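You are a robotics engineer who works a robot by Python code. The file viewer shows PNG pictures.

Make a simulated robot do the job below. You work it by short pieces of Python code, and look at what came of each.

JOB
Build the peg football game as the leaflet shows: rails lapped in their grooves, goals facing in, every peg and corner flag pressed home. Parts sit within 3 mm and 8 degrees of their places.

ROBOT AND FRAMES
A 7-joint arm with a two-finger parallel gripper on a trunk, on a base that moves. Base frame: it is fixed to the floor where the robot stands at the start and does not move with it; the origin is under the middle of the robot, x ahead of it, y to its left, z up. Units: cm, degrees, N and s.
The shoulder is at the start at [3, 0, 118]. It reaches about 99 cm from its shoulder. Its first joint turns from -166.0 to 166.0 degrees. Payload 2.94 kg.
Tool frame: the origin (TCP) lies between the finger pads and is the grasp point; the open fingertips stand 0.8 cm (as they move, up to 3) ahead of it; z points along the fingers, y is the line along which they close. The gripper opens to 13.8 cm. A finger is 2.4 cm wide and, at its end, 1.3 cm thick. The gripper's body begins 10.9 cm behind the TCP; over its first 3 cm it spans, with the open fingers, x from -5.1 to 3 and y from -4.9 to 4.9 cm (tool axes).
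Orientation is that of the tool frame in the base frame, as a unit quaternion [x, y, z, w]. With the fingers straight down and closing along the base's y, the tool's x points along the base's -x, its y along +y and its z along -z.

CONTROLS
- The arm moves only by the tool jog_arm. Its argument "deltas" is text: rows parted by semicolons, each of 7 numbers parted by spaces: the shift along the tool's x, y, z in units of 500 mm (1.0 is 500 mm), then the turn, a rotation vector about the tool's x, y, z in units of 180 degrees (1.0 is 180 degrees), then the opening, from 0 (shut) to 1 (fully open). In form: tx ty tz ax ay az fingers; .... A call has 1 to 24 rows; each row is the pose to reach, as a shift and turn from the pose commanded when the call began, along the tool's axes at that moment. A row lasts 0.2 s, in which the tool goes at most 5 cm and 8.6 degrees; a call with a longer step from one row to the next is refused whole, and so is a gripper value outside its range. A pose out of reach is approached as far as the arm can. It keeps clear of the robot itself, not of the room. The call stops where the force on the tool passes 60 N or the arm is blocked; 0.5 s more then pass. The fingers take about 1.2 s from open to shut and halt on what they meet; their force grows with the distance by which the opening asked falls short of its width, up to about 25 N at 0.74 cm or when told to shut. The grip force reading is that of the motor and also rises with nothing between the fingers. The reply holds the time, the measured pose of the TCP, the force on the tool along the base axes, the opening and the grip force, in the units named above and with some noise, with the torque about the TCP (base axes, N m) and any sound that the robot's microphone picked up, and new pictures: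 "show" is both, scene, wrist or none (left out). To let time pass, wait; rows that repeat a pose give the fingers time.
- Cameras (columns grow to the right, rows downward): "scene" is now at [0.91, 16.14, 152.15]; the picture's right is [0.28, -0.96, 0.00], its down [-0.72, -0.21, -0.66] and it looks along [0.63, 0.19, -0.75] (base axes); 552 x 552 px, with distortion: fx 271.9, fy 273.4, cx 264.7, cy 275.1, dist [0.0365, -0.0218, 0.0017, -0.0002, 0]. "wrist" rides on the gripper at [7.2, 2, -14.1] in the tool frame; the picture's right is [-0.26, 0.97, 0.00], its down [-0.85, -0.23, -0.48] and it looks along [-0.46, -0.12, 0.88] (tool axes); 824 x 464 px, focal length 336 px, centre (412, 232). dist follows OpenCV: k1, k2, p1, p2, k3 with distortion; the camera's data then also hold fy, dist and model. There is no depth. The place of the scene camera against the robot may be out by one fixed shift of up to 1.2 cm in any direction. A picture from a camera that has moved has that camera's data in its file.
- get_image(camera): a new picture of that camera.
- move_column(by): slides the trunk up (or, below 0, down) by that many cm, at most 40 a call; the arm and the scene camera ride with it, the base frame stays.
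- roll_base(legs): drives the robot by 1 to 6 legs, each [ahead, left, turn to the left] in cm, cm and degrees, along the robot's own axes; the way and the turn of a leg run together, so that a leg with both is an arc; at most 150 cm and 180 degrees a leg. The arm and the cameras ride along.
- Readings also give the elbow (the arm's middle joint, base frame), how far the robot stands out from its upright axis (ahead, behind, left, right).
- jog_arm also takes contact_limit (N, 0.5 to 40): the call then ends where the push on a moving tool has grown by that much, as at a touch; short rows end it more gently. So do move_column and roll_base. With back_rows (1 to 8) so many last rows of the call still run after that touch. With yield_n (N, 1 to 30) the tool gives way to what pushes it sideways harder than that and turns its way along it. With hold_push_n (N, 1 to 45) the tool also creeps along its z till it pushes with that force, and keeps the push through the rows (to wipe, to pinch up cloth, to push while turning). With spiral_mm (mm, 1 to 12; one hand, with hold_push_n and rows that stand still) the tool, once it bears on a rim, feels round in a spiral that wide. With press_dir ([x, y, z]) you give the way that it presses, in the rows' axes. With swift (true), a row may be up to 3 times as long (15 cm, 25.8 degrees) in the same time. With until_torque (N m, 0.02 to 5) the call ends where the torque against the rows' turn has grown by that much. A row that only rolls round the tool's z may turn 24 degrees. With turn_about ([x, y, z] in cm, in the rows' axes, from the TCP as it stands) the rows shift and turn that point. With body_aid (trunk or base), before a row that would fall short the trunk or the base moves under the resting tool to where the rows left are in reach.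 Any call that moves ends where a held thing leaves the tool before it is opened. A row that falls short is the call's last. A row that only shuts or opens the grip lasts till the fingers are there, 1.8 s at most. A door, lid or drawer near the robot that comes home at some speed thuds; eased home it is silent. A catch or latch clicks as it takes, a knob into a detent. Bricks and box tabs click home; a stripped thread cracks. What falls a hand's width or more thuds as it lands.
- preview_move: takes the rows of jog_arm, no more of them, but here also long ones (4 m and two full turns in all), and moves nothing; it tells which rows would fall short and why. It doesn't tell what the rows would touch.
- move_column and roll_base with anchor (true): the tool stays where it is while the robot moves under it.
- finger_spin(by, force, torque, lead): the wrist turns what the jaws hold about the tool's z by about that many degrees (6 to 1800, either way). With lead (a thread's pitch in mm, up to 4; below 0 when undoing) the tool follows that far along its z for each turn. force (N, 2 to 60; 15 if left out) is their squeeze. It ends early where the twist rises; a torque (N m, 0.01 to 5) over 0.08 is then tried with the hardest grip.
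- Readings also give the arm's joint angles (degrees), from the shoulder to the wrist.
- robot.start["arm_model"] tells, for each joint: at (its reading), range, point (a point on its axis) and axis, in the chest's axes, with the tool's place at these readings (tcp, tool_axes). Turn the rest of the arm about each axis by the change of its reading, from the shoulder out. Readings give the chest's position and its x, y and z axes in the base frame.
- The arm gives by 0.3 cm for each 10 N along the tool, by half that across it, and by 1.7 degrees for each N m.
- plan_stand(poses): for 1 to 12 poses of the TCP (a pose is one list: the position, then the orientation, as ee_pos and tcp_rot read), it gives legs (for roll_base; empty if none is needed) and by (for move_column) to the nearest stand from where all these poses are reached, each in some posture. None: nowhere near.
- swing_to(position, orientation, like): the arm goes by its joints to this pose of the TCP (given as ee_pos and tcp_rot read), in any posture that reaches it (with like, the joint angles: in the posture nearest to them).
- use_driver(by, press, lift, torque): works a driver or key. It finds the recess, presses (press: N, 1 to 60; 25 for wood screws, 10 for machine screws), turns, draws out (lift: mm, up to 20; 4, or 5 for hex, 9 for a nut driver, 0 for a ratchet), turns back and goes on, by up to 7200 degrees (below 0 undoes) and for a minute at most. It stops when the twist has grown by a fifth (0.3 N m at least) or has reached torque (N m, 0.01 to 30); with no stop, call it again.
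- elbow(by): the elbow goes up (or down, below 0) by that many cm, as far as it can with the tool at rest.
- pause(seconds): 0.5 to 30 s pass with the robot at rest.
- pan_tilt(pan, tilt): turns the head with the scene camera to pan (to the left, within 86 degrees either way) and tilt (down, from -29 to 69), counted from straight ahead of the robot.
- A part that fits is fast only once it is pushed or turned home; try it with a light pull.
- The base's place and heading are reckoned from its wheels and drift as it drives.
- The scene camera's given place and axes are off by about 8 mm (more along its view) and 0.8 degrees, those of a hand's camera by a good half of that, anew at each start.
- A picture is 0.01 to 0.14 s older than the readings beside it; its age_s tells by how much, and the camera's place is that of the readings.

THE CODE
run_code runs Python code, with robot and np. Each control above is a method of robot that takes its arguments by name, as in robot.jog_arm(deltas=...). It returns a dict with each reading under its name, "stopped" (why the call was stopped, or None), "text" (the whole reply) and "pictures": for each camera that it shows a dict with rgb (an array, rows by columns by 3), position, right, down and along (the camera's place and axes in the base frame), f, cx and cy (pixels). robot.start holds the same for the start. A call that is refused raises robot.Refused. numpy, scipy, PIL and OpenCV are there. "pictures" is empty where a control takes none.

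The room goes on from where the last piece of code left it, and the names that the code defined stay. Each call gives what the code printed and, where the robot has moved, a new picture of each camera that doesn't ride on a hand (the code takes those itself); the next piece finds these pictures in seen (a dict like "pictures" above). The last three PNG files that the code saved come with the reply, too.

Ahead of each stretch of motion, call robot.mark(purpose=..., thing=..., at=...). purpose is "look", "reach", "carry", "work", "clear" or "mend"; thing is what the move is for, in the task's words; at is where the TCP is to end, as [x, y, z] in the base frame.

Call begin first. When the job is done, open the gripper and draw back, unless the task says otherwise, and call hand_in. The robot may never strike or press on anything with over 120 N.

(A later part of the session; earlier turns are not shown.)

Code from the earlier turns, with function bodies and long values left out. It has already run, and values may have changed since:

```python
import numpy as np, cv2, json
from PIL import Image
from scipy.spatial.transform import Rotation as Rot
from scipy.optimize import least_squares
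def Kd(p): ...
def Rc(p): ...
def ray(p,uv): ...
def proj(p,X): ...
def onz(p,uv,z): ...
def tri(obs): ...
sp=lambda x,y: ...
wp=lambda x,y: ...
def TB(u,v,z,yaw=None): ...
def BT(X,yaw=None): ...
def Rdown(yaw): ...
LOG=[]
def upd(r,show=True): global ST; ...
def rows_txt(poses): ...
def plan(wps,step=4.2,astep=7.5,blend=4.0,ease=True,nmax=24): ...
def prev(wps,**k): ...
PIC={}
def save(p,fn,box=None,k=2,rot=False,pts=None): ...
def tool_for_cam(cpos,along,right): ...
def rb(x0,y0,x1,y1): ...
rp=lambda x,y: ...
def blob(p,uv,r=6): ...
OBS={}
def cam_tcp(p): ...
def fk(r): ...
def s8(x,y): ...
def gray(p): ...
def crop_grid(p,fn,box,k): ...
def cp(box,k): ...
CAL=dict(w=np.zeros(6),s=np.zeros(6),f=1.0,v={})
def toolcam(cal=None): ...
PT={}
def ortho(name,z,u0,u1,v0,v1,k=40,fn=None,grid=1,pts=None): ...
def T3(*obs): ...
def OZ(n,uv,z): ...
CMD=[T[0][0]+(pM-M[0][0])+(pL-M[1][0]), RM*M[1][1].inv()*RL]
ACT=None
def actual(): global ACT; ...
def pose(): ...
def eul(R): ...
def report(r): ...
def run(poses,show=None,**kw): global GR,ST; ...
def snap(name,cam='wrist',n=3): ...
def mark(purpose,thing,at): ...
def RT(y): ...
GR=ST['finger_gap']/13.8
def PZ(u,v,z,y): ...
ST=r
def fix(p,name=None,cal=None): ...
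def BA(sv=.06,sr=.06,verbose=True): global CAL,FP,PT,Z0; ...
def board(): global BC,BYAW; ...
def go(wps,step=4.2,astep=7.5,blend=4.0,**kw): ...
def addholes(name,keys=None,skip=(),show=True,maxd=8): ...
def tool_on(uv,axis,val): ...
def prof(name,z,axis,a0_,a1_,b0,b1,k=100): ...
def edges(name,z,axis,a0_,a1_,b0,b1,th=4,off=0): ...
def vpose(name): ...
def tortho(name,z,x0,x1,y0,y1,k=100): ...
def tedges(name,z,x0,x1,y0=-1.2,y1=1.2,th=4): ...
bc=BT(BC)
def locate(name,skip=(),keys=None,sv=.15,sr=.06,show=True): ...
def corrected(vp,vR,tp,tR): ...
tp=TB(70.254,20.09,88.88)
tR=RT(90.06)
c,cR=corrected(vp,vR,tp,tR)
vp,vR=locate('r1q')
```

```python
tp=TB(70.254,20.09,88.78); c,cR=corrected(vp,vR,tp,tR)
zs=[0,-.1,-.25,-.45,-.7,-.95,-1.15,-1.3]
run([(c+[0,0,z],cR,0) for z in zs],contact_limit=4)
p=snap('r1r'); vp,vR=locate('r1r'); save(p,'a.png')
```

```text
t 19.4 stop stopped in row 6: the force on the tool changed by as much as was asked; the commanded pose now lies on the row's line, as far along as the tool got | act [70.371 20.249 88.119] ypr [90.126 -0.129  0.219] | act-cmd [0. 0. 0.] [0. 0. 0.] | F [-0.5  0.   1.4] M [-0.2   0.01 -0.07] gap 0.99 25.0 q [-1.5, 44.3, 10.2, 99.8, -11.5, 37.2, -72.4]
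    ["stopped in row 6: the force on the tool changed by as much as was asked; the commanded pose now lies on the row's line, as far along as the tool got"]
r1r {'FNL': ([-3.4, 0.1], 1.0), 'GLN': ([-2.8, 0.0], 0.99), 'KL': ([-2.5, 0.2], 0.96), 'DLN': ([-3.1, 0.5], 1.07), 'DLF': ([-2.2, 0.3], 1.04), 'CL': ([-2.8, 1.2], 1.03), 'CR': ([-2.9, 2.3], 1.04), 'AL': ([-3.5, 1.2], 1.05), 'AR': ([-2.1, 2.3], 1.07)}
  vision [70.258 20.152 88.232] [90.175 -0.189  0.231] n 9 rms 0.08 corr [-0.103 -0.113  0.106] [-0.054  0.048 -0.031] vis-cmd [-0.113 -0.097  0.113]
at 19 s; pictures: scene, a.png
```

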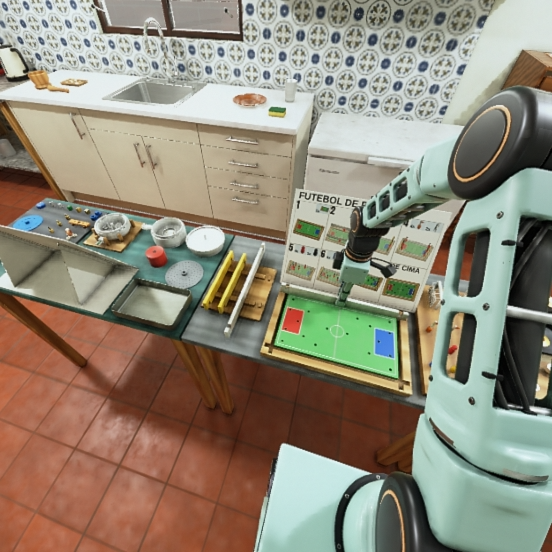

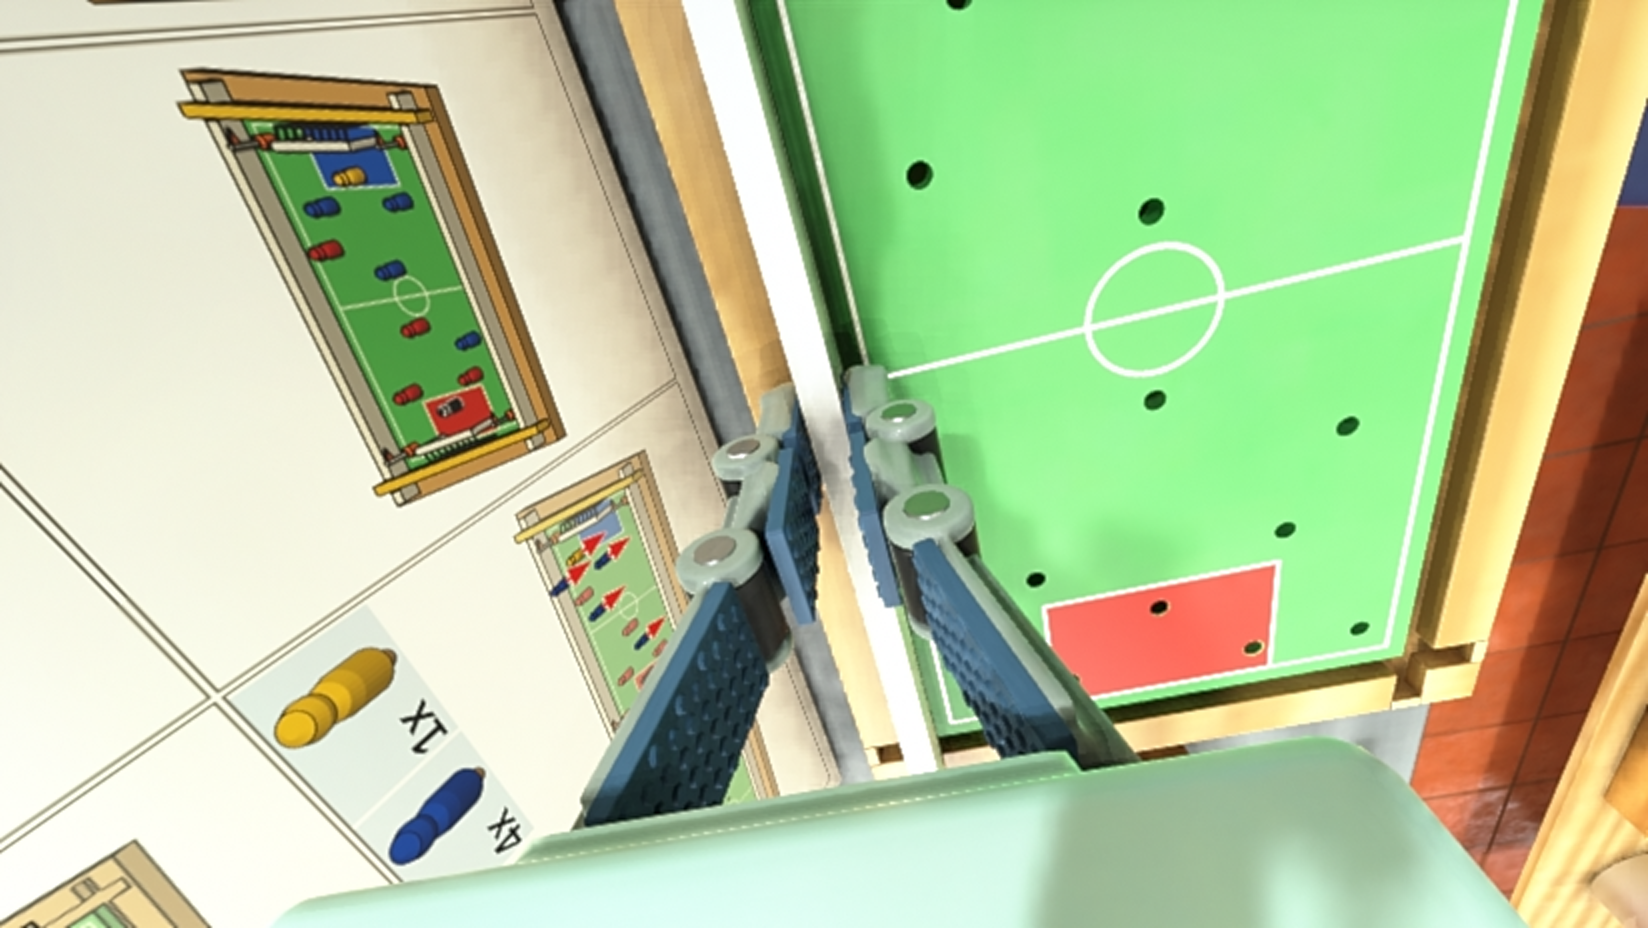

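```python
CMD[0]=np.r_[c[:2],88.1]; CMD[1]=cR
def run(poses,**kw):
    global GR,ST
    start=CMD[0].copy(),CMD[1]
    r=robot.jog_arm(deltas=rows_txt(poses),**kw); ST=r
    GR=poses[-1][2]
    if kw.get('hold_push_n') or kw.get('yield_n') or (r['stopped'] and 'lies on the row' not in r['stopped']) or 'out of reach' in r['text']:
        p,R=actual(); CMD[0]=p.copy(); CMD[1]=R if (kw.get('yield_n') or not kw.get('hold_push_n')) else poses[-1][1]
    elif r['stopped']:
        import re
        i=int(re.search(r'row (\d+)',r['stopped']).group(1)); p,R=actual(); GR=poses[i-1][2]
        L=[start]+[(np.array(a,float),b) for a,b,_ in poses[:i]]; best=None
        for j in range(len(L)-1):
            d=L[j+1][0]-L[j][0]; t=np.clip((p-L[j][0])@d/max(d@d,1e-9),0,1); q=L[j][0]+t*d
            if best is None or np.linalg.norm(q-p)<=best[0]: best=(np.linalg.norm(q-p),q,L[j+1][1])
        CMD[0],CMD[1]=best[1],best[2]
    else: CMD[0]=np.array(poses[-1][0],float); CMD[1]=poses[-1][1]
    report(r); LOG.append({**{k:v for k,v in r.items() if k!='pictures'},'act':ACT,'cmd':(CMD[0].copy(),CMD[1])}); return r
print([tedges('r1r',4.35,x,x+1) for x in (8,4,-10,-12)])
c0=CMD[0].copy()
run([(c0+TB(0,d,0),cR,0) for d in (.04,.08,.12,.16,.16)],contact_limit=3)
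p=snap('r1s'); vp,vR=locate('r1s',show=False)
print([tedges('r1s',4.35,x,x+1) for x in (8,4,-10,-12)])
```

```text
[[(-1.0, 23), (0.21, 24), (0.42, 7), (1.18, 28)], [(-1.03, 24), (0.2, 23), (0.41, 5), (0.52, 11), (1.18, 28)], [(-1.09, 7), (0.16, 13), (0.46, 13), (0.56, 10), (0.69, 7), (1.18, 4)], [(-1.1, 5), (0.15, 13), (0.45, 9), (1.11, 17)]]
t 20.5 stop None | act [70.335 20.306 88.192] ypr [90.023 -0.275  0.359] | act-cmd [ 0.061 -0.08   0.092] [ 0.321  0.014 -0.128] | F [-0.7  0.1 -0.6] M [-0.22  0.04 -0.13] gap 0.99 25.1 q [-1.6, 44.5, 10.3, 99.5, -11.4, 37.4, -72.3]
  vision [70.291 20.27  88.2  ] [90.095 -0.297  0.33 ] n 9 rms 0.08 corr [-0.042 -0.044  0.004] [-0.029  0.015 -0.074] vis-cmd [ 0.017 -0.116  0.1  ]
[[(-1.0, 23), (0.21, 24), (0.42, 7), (0.52, 10), (1.18, 19)], [(-1.02, 24), (0.2, 23), (0.4, 5), (0.52, 13), (1.18, 22)], [(-1.09, 7), (0.16, 15), (0.46, 15), (0.56, 12), (0.69, 8), (1.18, 4)], [(-1.11, 5), (0.15, 13), (0.45, 14), (0.55, 11), (1.16, 17)]]
at 21 s; pictures: scene
```

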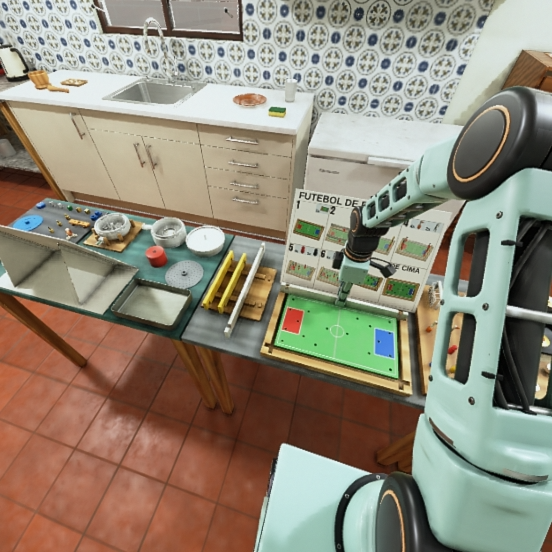

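```python
def tedge_fine(name,z,x0,x1,ys,w=.09):
    pr=tortho(name,z,x0,x1,-1.5,1.5,200).astype(float).mean(0); g=np.linalg.norm(np.gradient(pr,axis=0),axis=1); y=-1.5+(np.arange(len(g))+.5)/200; out=[]
    for y0 in ys:
        for it in range(3):
            m=np.abs(y-y0)<w; gg=np.clip(g[m]-.5*g[m].max(),0,None); y0=(gg*y[m]).sum()/gg.sum()
        out.append(y0)
    return np.array(out)
for n in ('r1p','r1q','r1r','r1s'):
    print(n,[tedge_fine(n,4.35,x0,x1,[-1.05,.18]) for x0,x1 in ((6.5,9),(3,6),(-11,-8),(-15,-12))])
s=snap('sc1','scene',n=8); save(s,'a.png',box=(265,275,425,335),k=10)
Image.fromarray(np.hstack([cv2.resize(PIC[n]['rgb'][330:395,425:490],None,fx=8,fy=8,interpolation=cv2.INTER_CUBIC) for n in ('r1q','r1r','r1s')])).save('b.png')
print(ST['text'])
```

```text
r1p [array([-1.051,  0.177]), array([-1.057,  0.175]), array([-1.087,  0.154]), array([-1.112,  0.15 ])]
r1q [array([-1.058,  0.18 ]), array([-1.062,  0.179]), array([-1.087,  0.16 ]), array([-1.093,  0.155])]
r1r [array([-1.015,  0.202]), array([-1.034,  0.195]), array([-1.097,  0.155]), array([-1.122,  0.143])]
r1s [array([-1.01 ,  0.205]), array([-1.027,  0.198]), array([-1.093,  0.152]), array([-1.12 ,  0.138])]
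t: 20.5
ee_pos: [63.18, 37.15, 88.2]
tcp_rot: [0.791, -0.612, -0.004, 0.002]
wrist_force: [-0.7, -0.1, -0.6]
moment: [-0.22, -0.02, -0.13]
finger_gap: 0.99
gripper_force: 25.1
joint angles: [-1.6, 44.5, 10.3, 99.5, -11.4, 37.4, -72.3]
elbow: [42.73, 25.02, 141.28]
joints allow a turn about the tool's z of: [300.0, -140.0]
trunk travel left (down, up): [-40.0, 5.4]
robot x, y, heading: [13.2, 16.16, 14.2]
stands out: [58.4, 28.3, 28.3, 28.3]
chest position: [13.62, 16.16, 118.06]
chest axes: [[0.9701, 0.2429, 0.0], [-0.2429, 0.9701, 0.0], [0.0, 0.0, 1.0]]
head pan, tilt: [16.5, 48.8]
at 21 s; pictures: a.png, b.png
```

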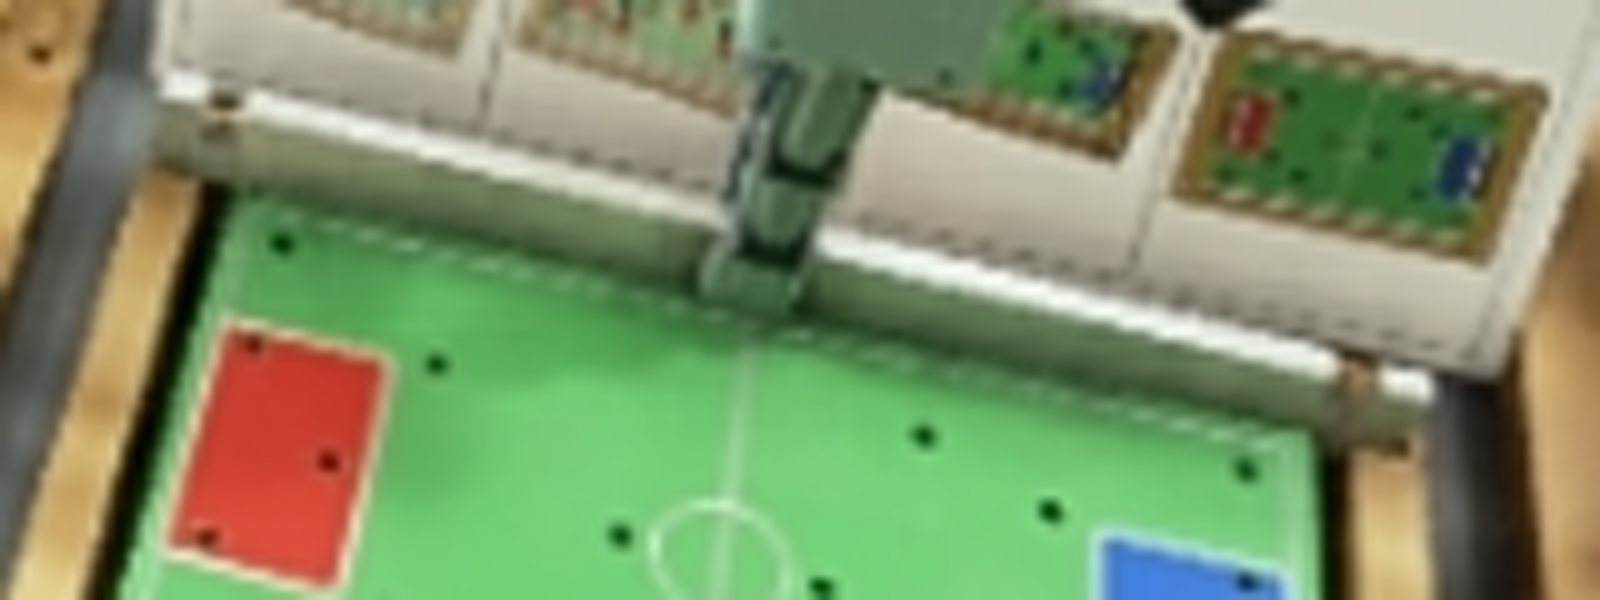

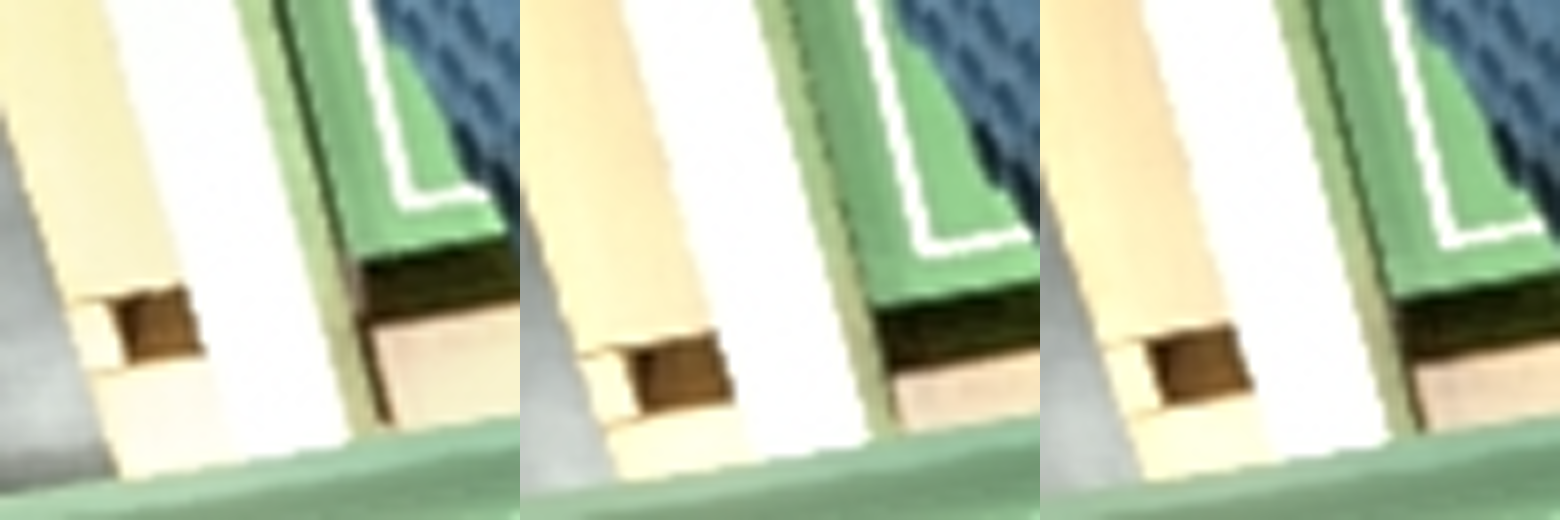

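```python
c0=CMD[0].copy()
run([(c0+TB(0,-d,0),cR,0) for d in (.08,.16,.22,.27,.32,.36,.36)],contact_limit=3)
p=snap('r1t'); vp,vR=locate('r1t',show=False)
print([tedge_fine('r1t',4.35,x0,x1,[-1.05,.18]) for x0,x1 in ((6.5,9),(3,6),(-11,-8),(-15,-12))])
```

```text
t 22.1 stop None | act [70.375 19.984 88.166] ypr [90.151 -0.222  0.349] | act-cmd [ 0.101 -0.042  0.066] [0.269 0.005 0.001] | F [-0.9  2.4  0.1] M [-0.04  0.   -0.08] gap 0.99 25.1 q [-1.2, 44.4, 10.3, 99.8, -11.5, 37.2, -72.6]
  vision [70.287 19.963 88.182] [90.133 -0.243  0.33 ] n 9 rms 0.08 corr [-0.095 -0.026  0.013] [-0.025 -0.02   0.009] vis-cmd [ 0.013 -0.063  0.082]
[array([-1.01 ,  0.212]), array([-1.028,  0.205]), array([-1.102,  0.156]), array([-1.13 ,  0.145])]
at 22 s; pictures: scene
```

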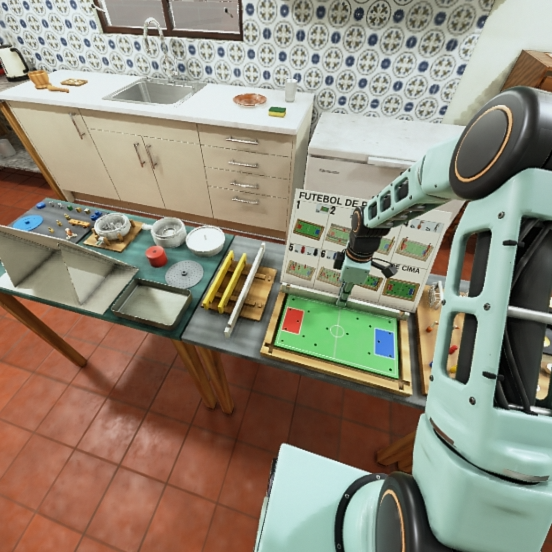

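```python
mark('work','long rail',TB(70.25,20.0,87.55))
c0=CMD[0].copy()
run([(c0+TB(0,0,-d),cR,0) for d in (.12,.26,.4,.54,.66,.78,.88,.88)],contact_limit=10)
p=snap('r1u'); vp,vR=locate('r1u',show=False)
print([tedge_fine('r1u',4.35,x0,x1,[-1.05,.18]) for x0,x1 in ((6.5,9),(3,6),(-11,-8),(-15,-12))])
s=snap('sc2','scene',n=8); save(s,'a.png',box=(265,275,425,335),k=10)
```

```text
t 23.9 stop None | act [70.427 20.067 87.661] ypr [90.016  0.17   0.231] | act-cmd [0.153 0.042 0.441] [-0.123 -0.114 -0.135] | F [-0.9  1.   7. ] M [-0.11 -0.   -0.01] gap 0.99 24.6 q [-1.8, 45.0, 9.8, 99.6, -11.9, 36.7, -72.0]
  vision [70.271 20.004 87.689] [90.07   0.129  0.215] n 9 rms 0.07 corr [-0.154 -0.075  0.023] [-0.043  0.021 -0.051] vis-cmd [-0.004 -0.022  0.469]
[array([-1.028,  0.211]), array([-1.035,  0.212]), array([-1.06 ,  0.197]), array([-1.079,  0.199])]
at 24 s; pictures: scene, a.png
```

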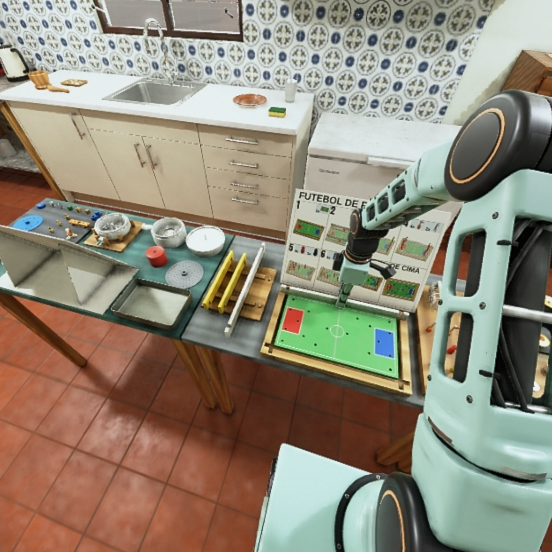

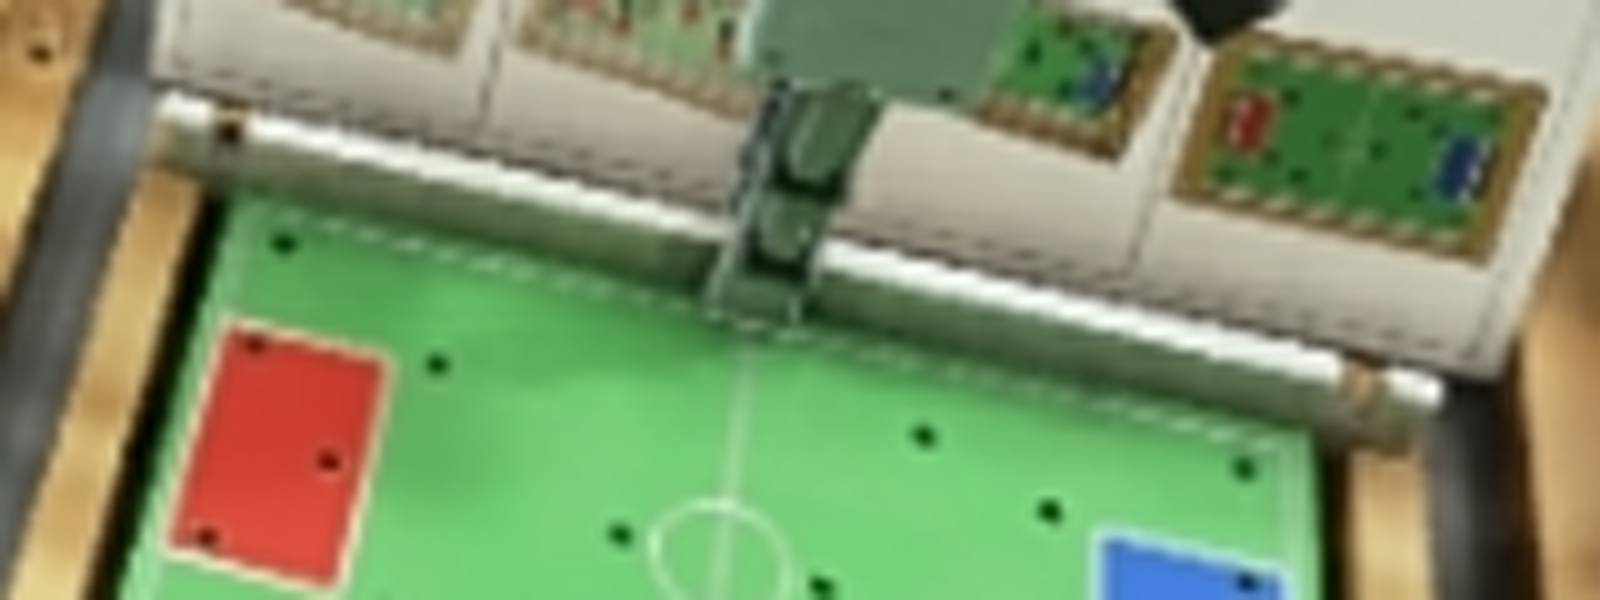

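```python
c0=CMD[0].copy(); c0[2]=87.5
mark('clear','long rail',c0+[0,0,4.5])
run([(c0,cR,0),(c0,cR,.18)])
g=TB(69.2,49.22,87.3)
mark('reach','long rail',g)
ps=plan([(c0+[0,0,5],None,.18),(TB(69.2,49.22,93.5),RT(0),.18),(TB(69.2,49.22,89.5),None,.18)],blend=2.5)
ps+=[(g+[0,0,.8],RT(0),.18),(g,RT(0),.18),(g,RT(0),0)]
print(len(ps),robot.preview_move(deltas=rows_txt(ps))['text'])
```

```text
t 24.6 stop None | act [70.363 19.964 87.518] ypr [90.058  0.212  0.163] | act-cmd [ 0.089 -0.061  0.018] [-0.165 -0.183 -0.092] | F [ 0.8 -0.4  0.7] M [ 0.01 -0.02  0.01] gap 2.44 0.4 q [-1.9, 45.0, 9.8, 99.7, -11.9, 36.6, -71.9]
19 every row is in reach
at 25 s; pictures: scene
```

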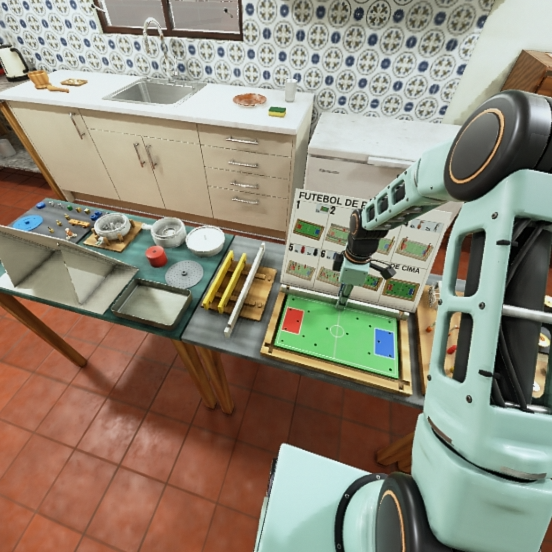

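```python
ps=ps[:-3]+[(g+[0,0,1.0],RT(0),.18),(g+[0,0,.2],RT(0),.18),(g,RT(0),.18),(g,RT(0),0)]
run(ps)
p=snap('r2g'); vp,vR=locate('r2g'); save(p,'a.png')
print([tedges('r2g',4.35,x,x+1) for x in (8,4,-10,-14)])
print('Y2',edges('r2g',86.47,'u',80,82,58.65,59.05,th=6),'Y1',edges('r2g',86.47,'u',80,82,53.85,54.25,th=4))
```

```text
t 29.4 stop None | act [69.166 49.129 87.401] ypr [-0.026 -0.078 -0.042] | act-cmd [-0.034 -0.091  0.101] [-0.042 -0.078 -0.026] | F [-0.6  0.5  0.5] M [0.03 0.02 0.01] gap 0.98 25.2 q [-42.2, 57.9, -8.4, 72.0, 9.1, 50.7, 31.6]
r2g {'FFL': ([-0.0, 0.4], 1.05), 'GLN': ([0.2, 1.0], 1.1), 'GLF': ([-0.0, 0.6], 1.06), 'KL': ([0.0, 0.7], 1.07), 'DLF': ([0.1, 0.4], 1.06)}
  vision [69.133 49.167 87.419] [-0.025 -0.085 -0.039] n 5 rms 0.05 corr [-0.035  0.038  0.017] [-0.007  0.005  0.002] vis-cmd [-0.067 -0.053  0.119]
[[(-1.02, 32), (0.2, 8), (0.54, 23)], [(-1.03, 32), (0.21, 8), (0.53, 23), (0.64, 5)], [(-1.05, 28), (0.54, 17), (0.75, 4)], [(-1.05, 25), (0.54, 20)]]
Y2 [(80.78, 11)] Y1 []
at 29 s; pictures: scene, a.png
```

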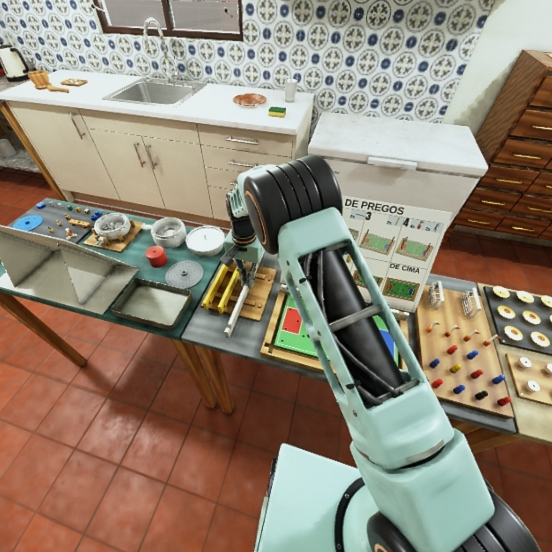

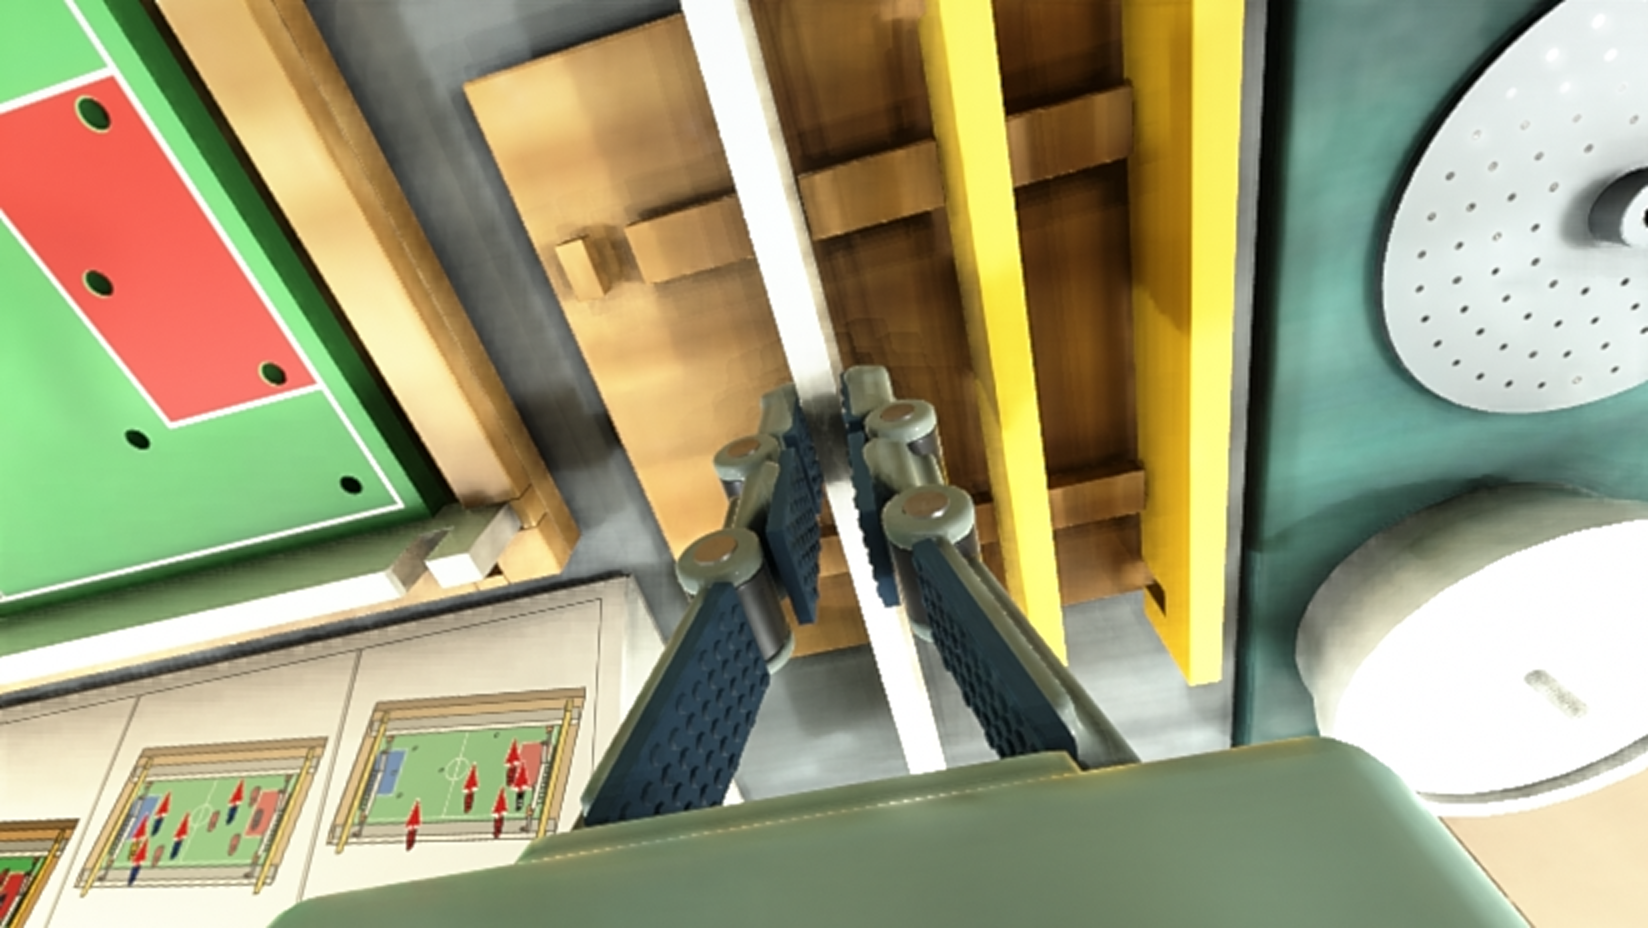

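```python
def Rtilt(R,ru=0,rv=0): return Rot.from_rotvec(TB(ru,rv,0),degrees=True)*R
bc=BT(BC)
tR=Rtilt(RT(90.03),ru=1.2)   # +u turn: left end up, right end down
t2=TB(bc[0]-9.5+.035,bc[1]-.13+.05,87.85)
mark('carry','long rail',t2)
go([(TB(69.2,49.22,93.2),None,0),(TB(63.5,41,93.7),RT(35),0),(TB(52.3,21,92.3),Rtilt(RT(89),1.2),0),(t2+TB(0,.1,1.55),tR,0)],step=3.8,blend=2.5)
p=snap('r2p'); vp,vR=locate('r2p'); save(p,'a.png')
print([tedges('r2p',4.45,x,x+1) for x in (8,4,-10,-14)])
```

```text
t 33.0 stop None | act [51.133 19.762 89.467] ypr [90.069 -0.891 -0.084] | act-cmd [-0.136 -0.177  0.067] [-0.308 -0.084  0.038] | F [ 0.3  0.8 -1. ] M [ 0.    0.01 -0.02] gap 0.98 24.9 q [-3.9, 25.4, 10.4, 138.2, -12.3, 16.8, -65.4]
r2p {'FNL': ([-1.1, -3.1], 0.95), 'FFL': ([-1.0, -3.0], 0.93), 'KR': ([-2.7, -3.5], 1.11), 'DLF': ([-1.1, -2.9], 0.96), 'DRN': ([-2.3, -3.3], 1.09), 'DRF': ([-2.6, -3.3], 1.08), 'CL': ([-1.4, -2.8], 1.02), 'CR': ([-1.8, -2.9], 1.05), 'AR': ([-2.1, -2.9], 1.07)}
  vision [51.062 19.919 89.565] [90.053 -1.177 -0.109] n 9 rms 0.1 corr [-0.079  0.089  0.06 ] [-0.282  0.036  0.039] vis-cmd [-0.207 -0.019  0.165]
[[(-1.18, 15), (-1.02, 29), (0.2, 25), (0.53, 16)], [(-1.18, 22), (-1.03, 25), (0.2, 23), (0.53, 14)], [(-1.16, 7), (-1.05, 7), (0.19, 16), (0.65, 6), (0.97, 7), (1.18, 5)], [(-1.05, 4), (0.19, 14), (0.5, 13), (0.97, 5)]]
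at 33 s; pictures: scene, a.png
```

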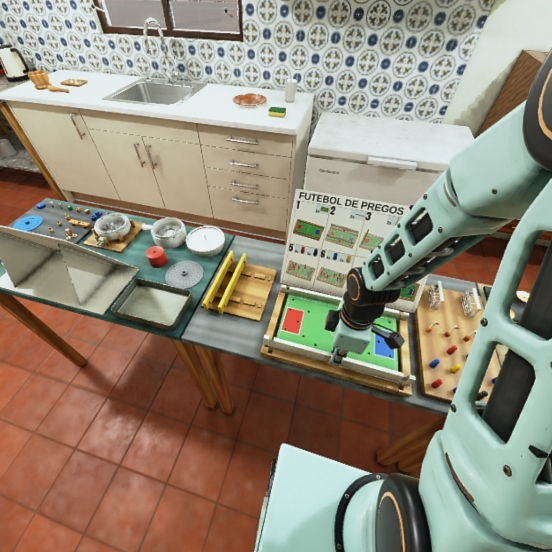

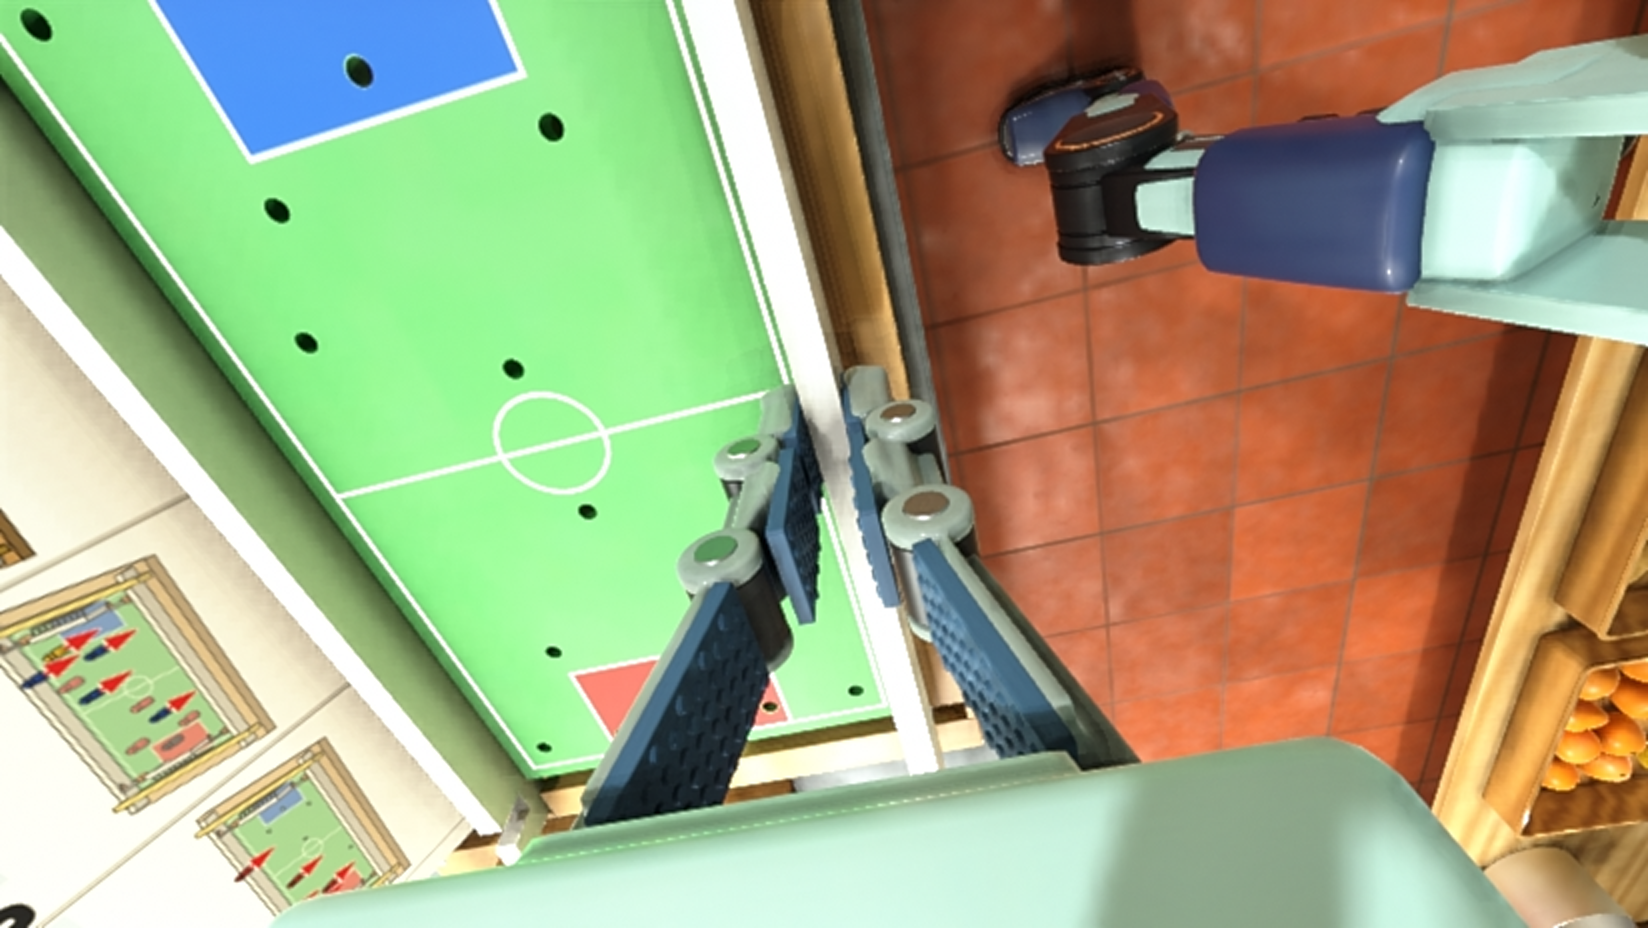

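```python
def seq_corrected(vp,vR,L,g=0): return [(*corrected(vp,vR,p_,R_),g) for p_,R_ in L]
def railpose(u,railv,z,th,xoff=-.13,L=4.45,yaw=90.05): return TB(u,railv+xoff-L*np.sin(np.radians(th)),z),Rtilt(RT(yaw),ru=th)
U=51.25
L=[railpose(U,20.12,89.45,1.2),railpose(U,20.12,89.25,1.2),railpose(U,20.12,89.0,1.2),railpose(U,20.1,88.7,1.2),railpose(U,19.97,88.62,1.2),railpose(U,19.87,88.6,1.2),railpose(U,19.86,88.55,1.2),railpose(U,19.86,88.3,.9),railpose(U,19.87,88.05,.45),railpose(U,19.89,87.8,0),railpose(U,19.9,87.65,0),railpose(U,19.9,87.55,0),railpose(U,19.9,87.55,0)]
mark('work','long rail',L[-1][0])
run(seq_corrected(vp,vR,L),contact_limit=7)
p=snap('r2u'); vp,vR=locate('r2u',sr=.15,show=False); save(p,'a.png')
print([tedge_fine(n,4.45,x0,x1,[-1.03,.2]) for n in ('r2p','r2u') for x0,x1 in ((6.5,9),(-11,-8))])
```

```text
t 34.6 stop stopped in row 6: the force on the tool changed by as much as was asked; the commanded pose now lies on the row's line, as far along as the tool got | act [51.711 19.782 88.73 ] ypr [89.894 -1.072 -0.093] | act-cmd [ 0.254 -0.127  0.008] [-0.151 -0.201 -0.137] | F [-0.   0.6  2.8] M [-0.24 -0.03 -0.1 ] gap 0.98 25.0 q [-4.2, 26.9, 9.9, 137.3, -12.7, 16.2, -65.2]
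    ["stopped in row 6: the force on the tool changed by as much as was asked; the commanded pose now lies on the row's line, as far along as the tool got"]
  vision [51.439 19.879 88.83 ] [90.025 -1.128 -0.081] n 10 rms 0.11 corr [-0.252  0.079  0.092] [-0.05   0.088 -0.101] vis-cmd [-0.018 -0.03   0.108]
[array([-1.03 ,  0.196]), array([-1.071,  0.188]), array([-1.127,  0.228]), array([-1.111,  0.196])]
at 35 s; pictures: scene, a.png
```

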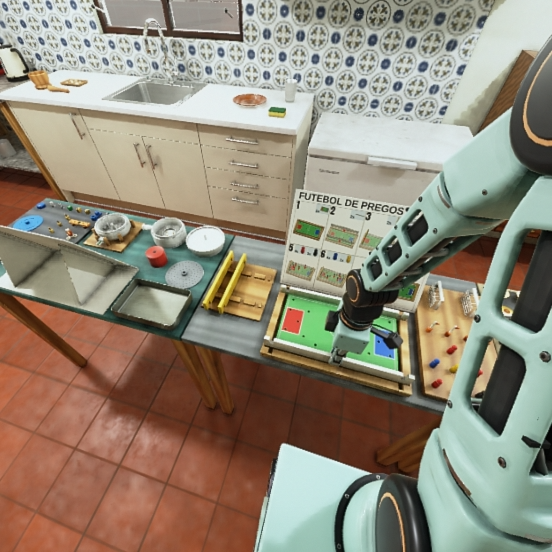

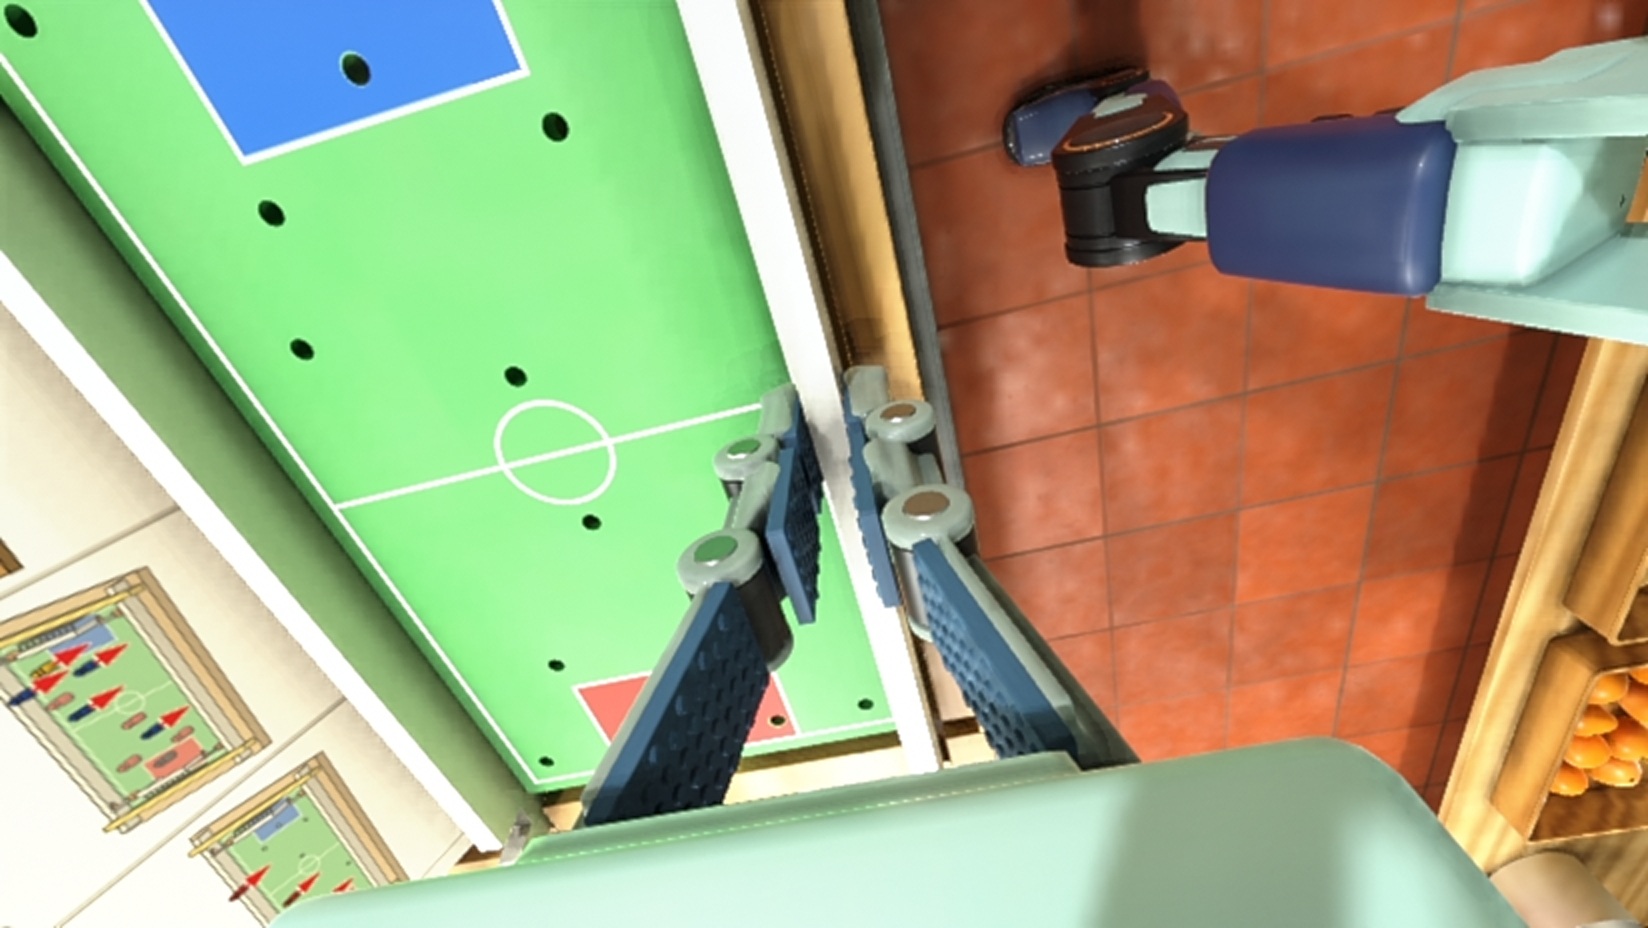

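```python
c0,cR=pose()
L=[(-.07,-.03,.02),(-.13,-.07,.02),(-.18,-.1,0),(-.2,-.12,-.03),(-.2,-.12,-.12),(-.2,-.12,-.3),(-.2,-.12,-.5),(-.2,-.12,-.72),(-.2,-.12,-.92),(-.2,-.12,-1.1),(-.2,-.12,-1.2),(-.2,-.12,-1.2)]
run([(c0+TB(*d),cR,0) for d in L],contact_limit=6)
p=snap('r2v'); vp,vR=locate('r2v',sr=.15,show=False)
print([tedge_fine(n,4.45,x0,x1,[-1.06,.2]) for n in ('r2v',) for x0,x1 in ((6.5,9),(-11,-8))])
s=snap('sc3','scene',n=8); save(s,'a.png',box=(255,275,425,400),k=9)
```

```text
t 35.6 stop stopped in row 3: the force on the tool changed by as much as was asked; the commanded pose now lies on the row's line, as far along as the tool got | act [51.597 19.873 88.708] ypr [89.932 -0.94   0.057] | act-cmd [ 0.14  -0.036 -0.014] [-0.282 -0.05  -0.097] | F [-1.2 -0.6  3.7] M [ 0.15  0.05 -0.06] gap 0.98 25.3 q [-4.1, 27.0, 10.0, 137.1, -12.7, 16.4, -65.2]
    ["stopped in row 3: the force on the tool changed by as much as was asked; the commanded pose now lies on the row's line, as far along as the tool got"]
  vision [51.504 19.896 88.83 ] [90.045 -1.131  0.065] n 11 rms 1.6 corr [-0.076 -0.028  0.097] [-0.181  0.106 -0.072] vis-cmd [ 0.047 -0.013  0.108]
[array([-1.067,  0.219]), array([-1.065,  0.199])]
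at 36 s; pictures: scene, a.png
```

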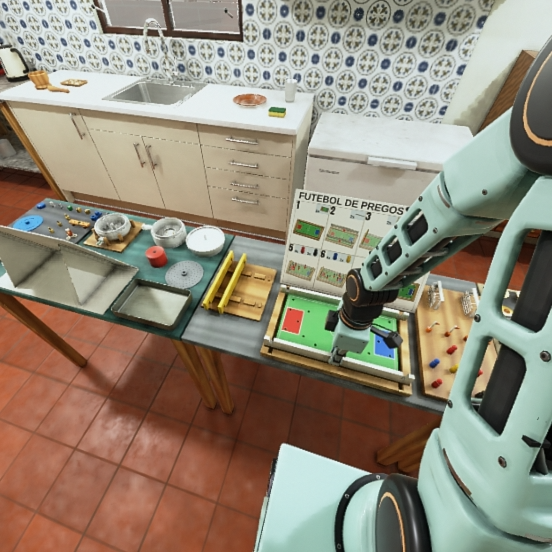

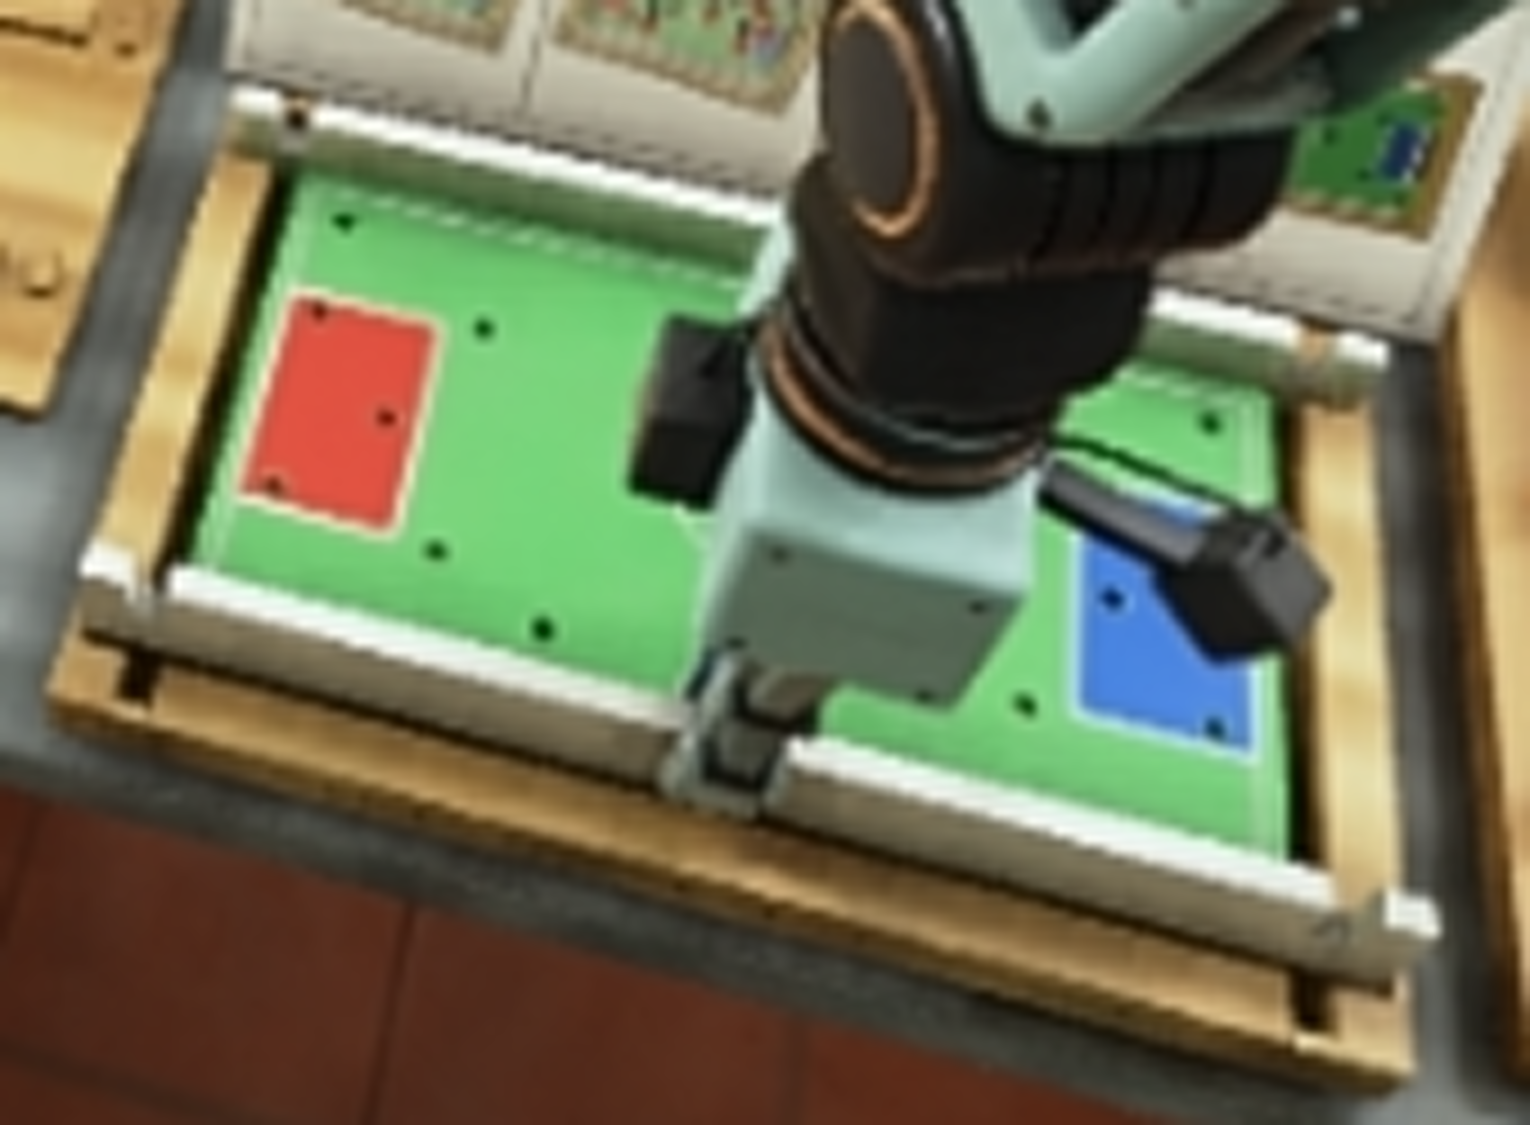

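```python
def locate(name,skip=(),keys=None,sv=.15,sr=.15,show=False,quiet=False):
    CAL['v'][name]=np.zeros(6)
    for k in [k for k in OBS if k[0]==name]: del OBS[k]
    ks=list(addholes(name,keys=keys,skip=skip,show=show))
    while True:
        def res(x):
            cal=dict(CAL); cal['v']={name:x}
            e=((proj(fix(PIC[name],name,cal),[PT[k] for k in ks])-np.array([OBS[(name,k)] for k in ks]))/.15).ravel() if ks else np.zeros(0)
            return np.r_[e,x[:3]/sv,x[3:]/sr]
        r=least_squares(res,np.zeros(6),loss='soft_l1'); e=np.linalg.norm(r.fun[:-6].reshape(-1,2),axis=1)*.15
        if len(ks) and e.max()>.7: k=ks.pop(e.argmax()); del OBS[(name,k)]
        else: break
    CAL['v'][name]=r.x; vp,vR=vpose(name)
    if not quiet: print('  vision',BT(vp),eul(vR),'n',len(ks),'rms',(np.sqrt((e**2).mean()).round(2) if len(ks) else None),'corr',BT(r.x[:3]),r.x[3:],'vis-cmd',BT(vp-CMD[0]))
    return vp,vR
for n in ('r2p','r2u','r2v'):
    vp,vR=locate(n)
    print(n,[edges(n,Z0,'u',50,51.4,a,a+2,th=5) for a in (11,14,30,33)])
Image.fromarray(np.hstack([ortho(n,Z0,48,54,9,20,70) for n in ('r2u','r2v')])).save('a.png')
```

```text
vision [51.071 19.908 89.569] [90.073 -1.236 -0.064] n 9 rms 0.11 corr [-0.056  0.063  0.058] [-0.327  0.099  0.049] vis-cmd [-0.386 -0.     0.847]
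r2p [[(50.95, 24), (50.59, 15)], [(50.95, 22), (50.6, 14)], [(50.96, 14), (50.66, 6)], [(50.96, 14), (50.63, 11), (50.13, 5)]]
  vision [51.438 19.877 88.829] [90.03  -1.133 -0.084] n 10 rms 0.15 corr [-0.252  0.076  0.091] [-0.056  0.089 -0.106] vis-cmd [-0.018 -0.031  0.107]
r2u [[(51.21, 24), (50.93, 18), (50.7, 8)], [(51.21, 23), (50.95, 17), (50.7, 8)], [(51.27, 13), (50.99, 18), (50.85, 5), (50.68, 5), (50.21, 5)], [(51.27, 14), (51.0, 17), (50.66, 12)]]
  vision [51.502 19.893 88.827] [90.061 -1.129  0.06 ] n 10 rms 0.12 corr [-0.077 -0.031  0.094] [-0.181  0.109 -0.088] vis-cmd [ 0.045 -0.016  0.105]
r2v [[(51.27, 25), (50.99, 17), (50.7, 9)], [(51.28, 23), (50.99, 17), (50.7, 9)], [(51.3, 14), (51.03, 15), (50.89, 5), (50.59, 5), (50.27, 5)], [(51.3, 13), (51.03, 17), (50.66, 13)]]
at 36 s; pictures: a.png
```

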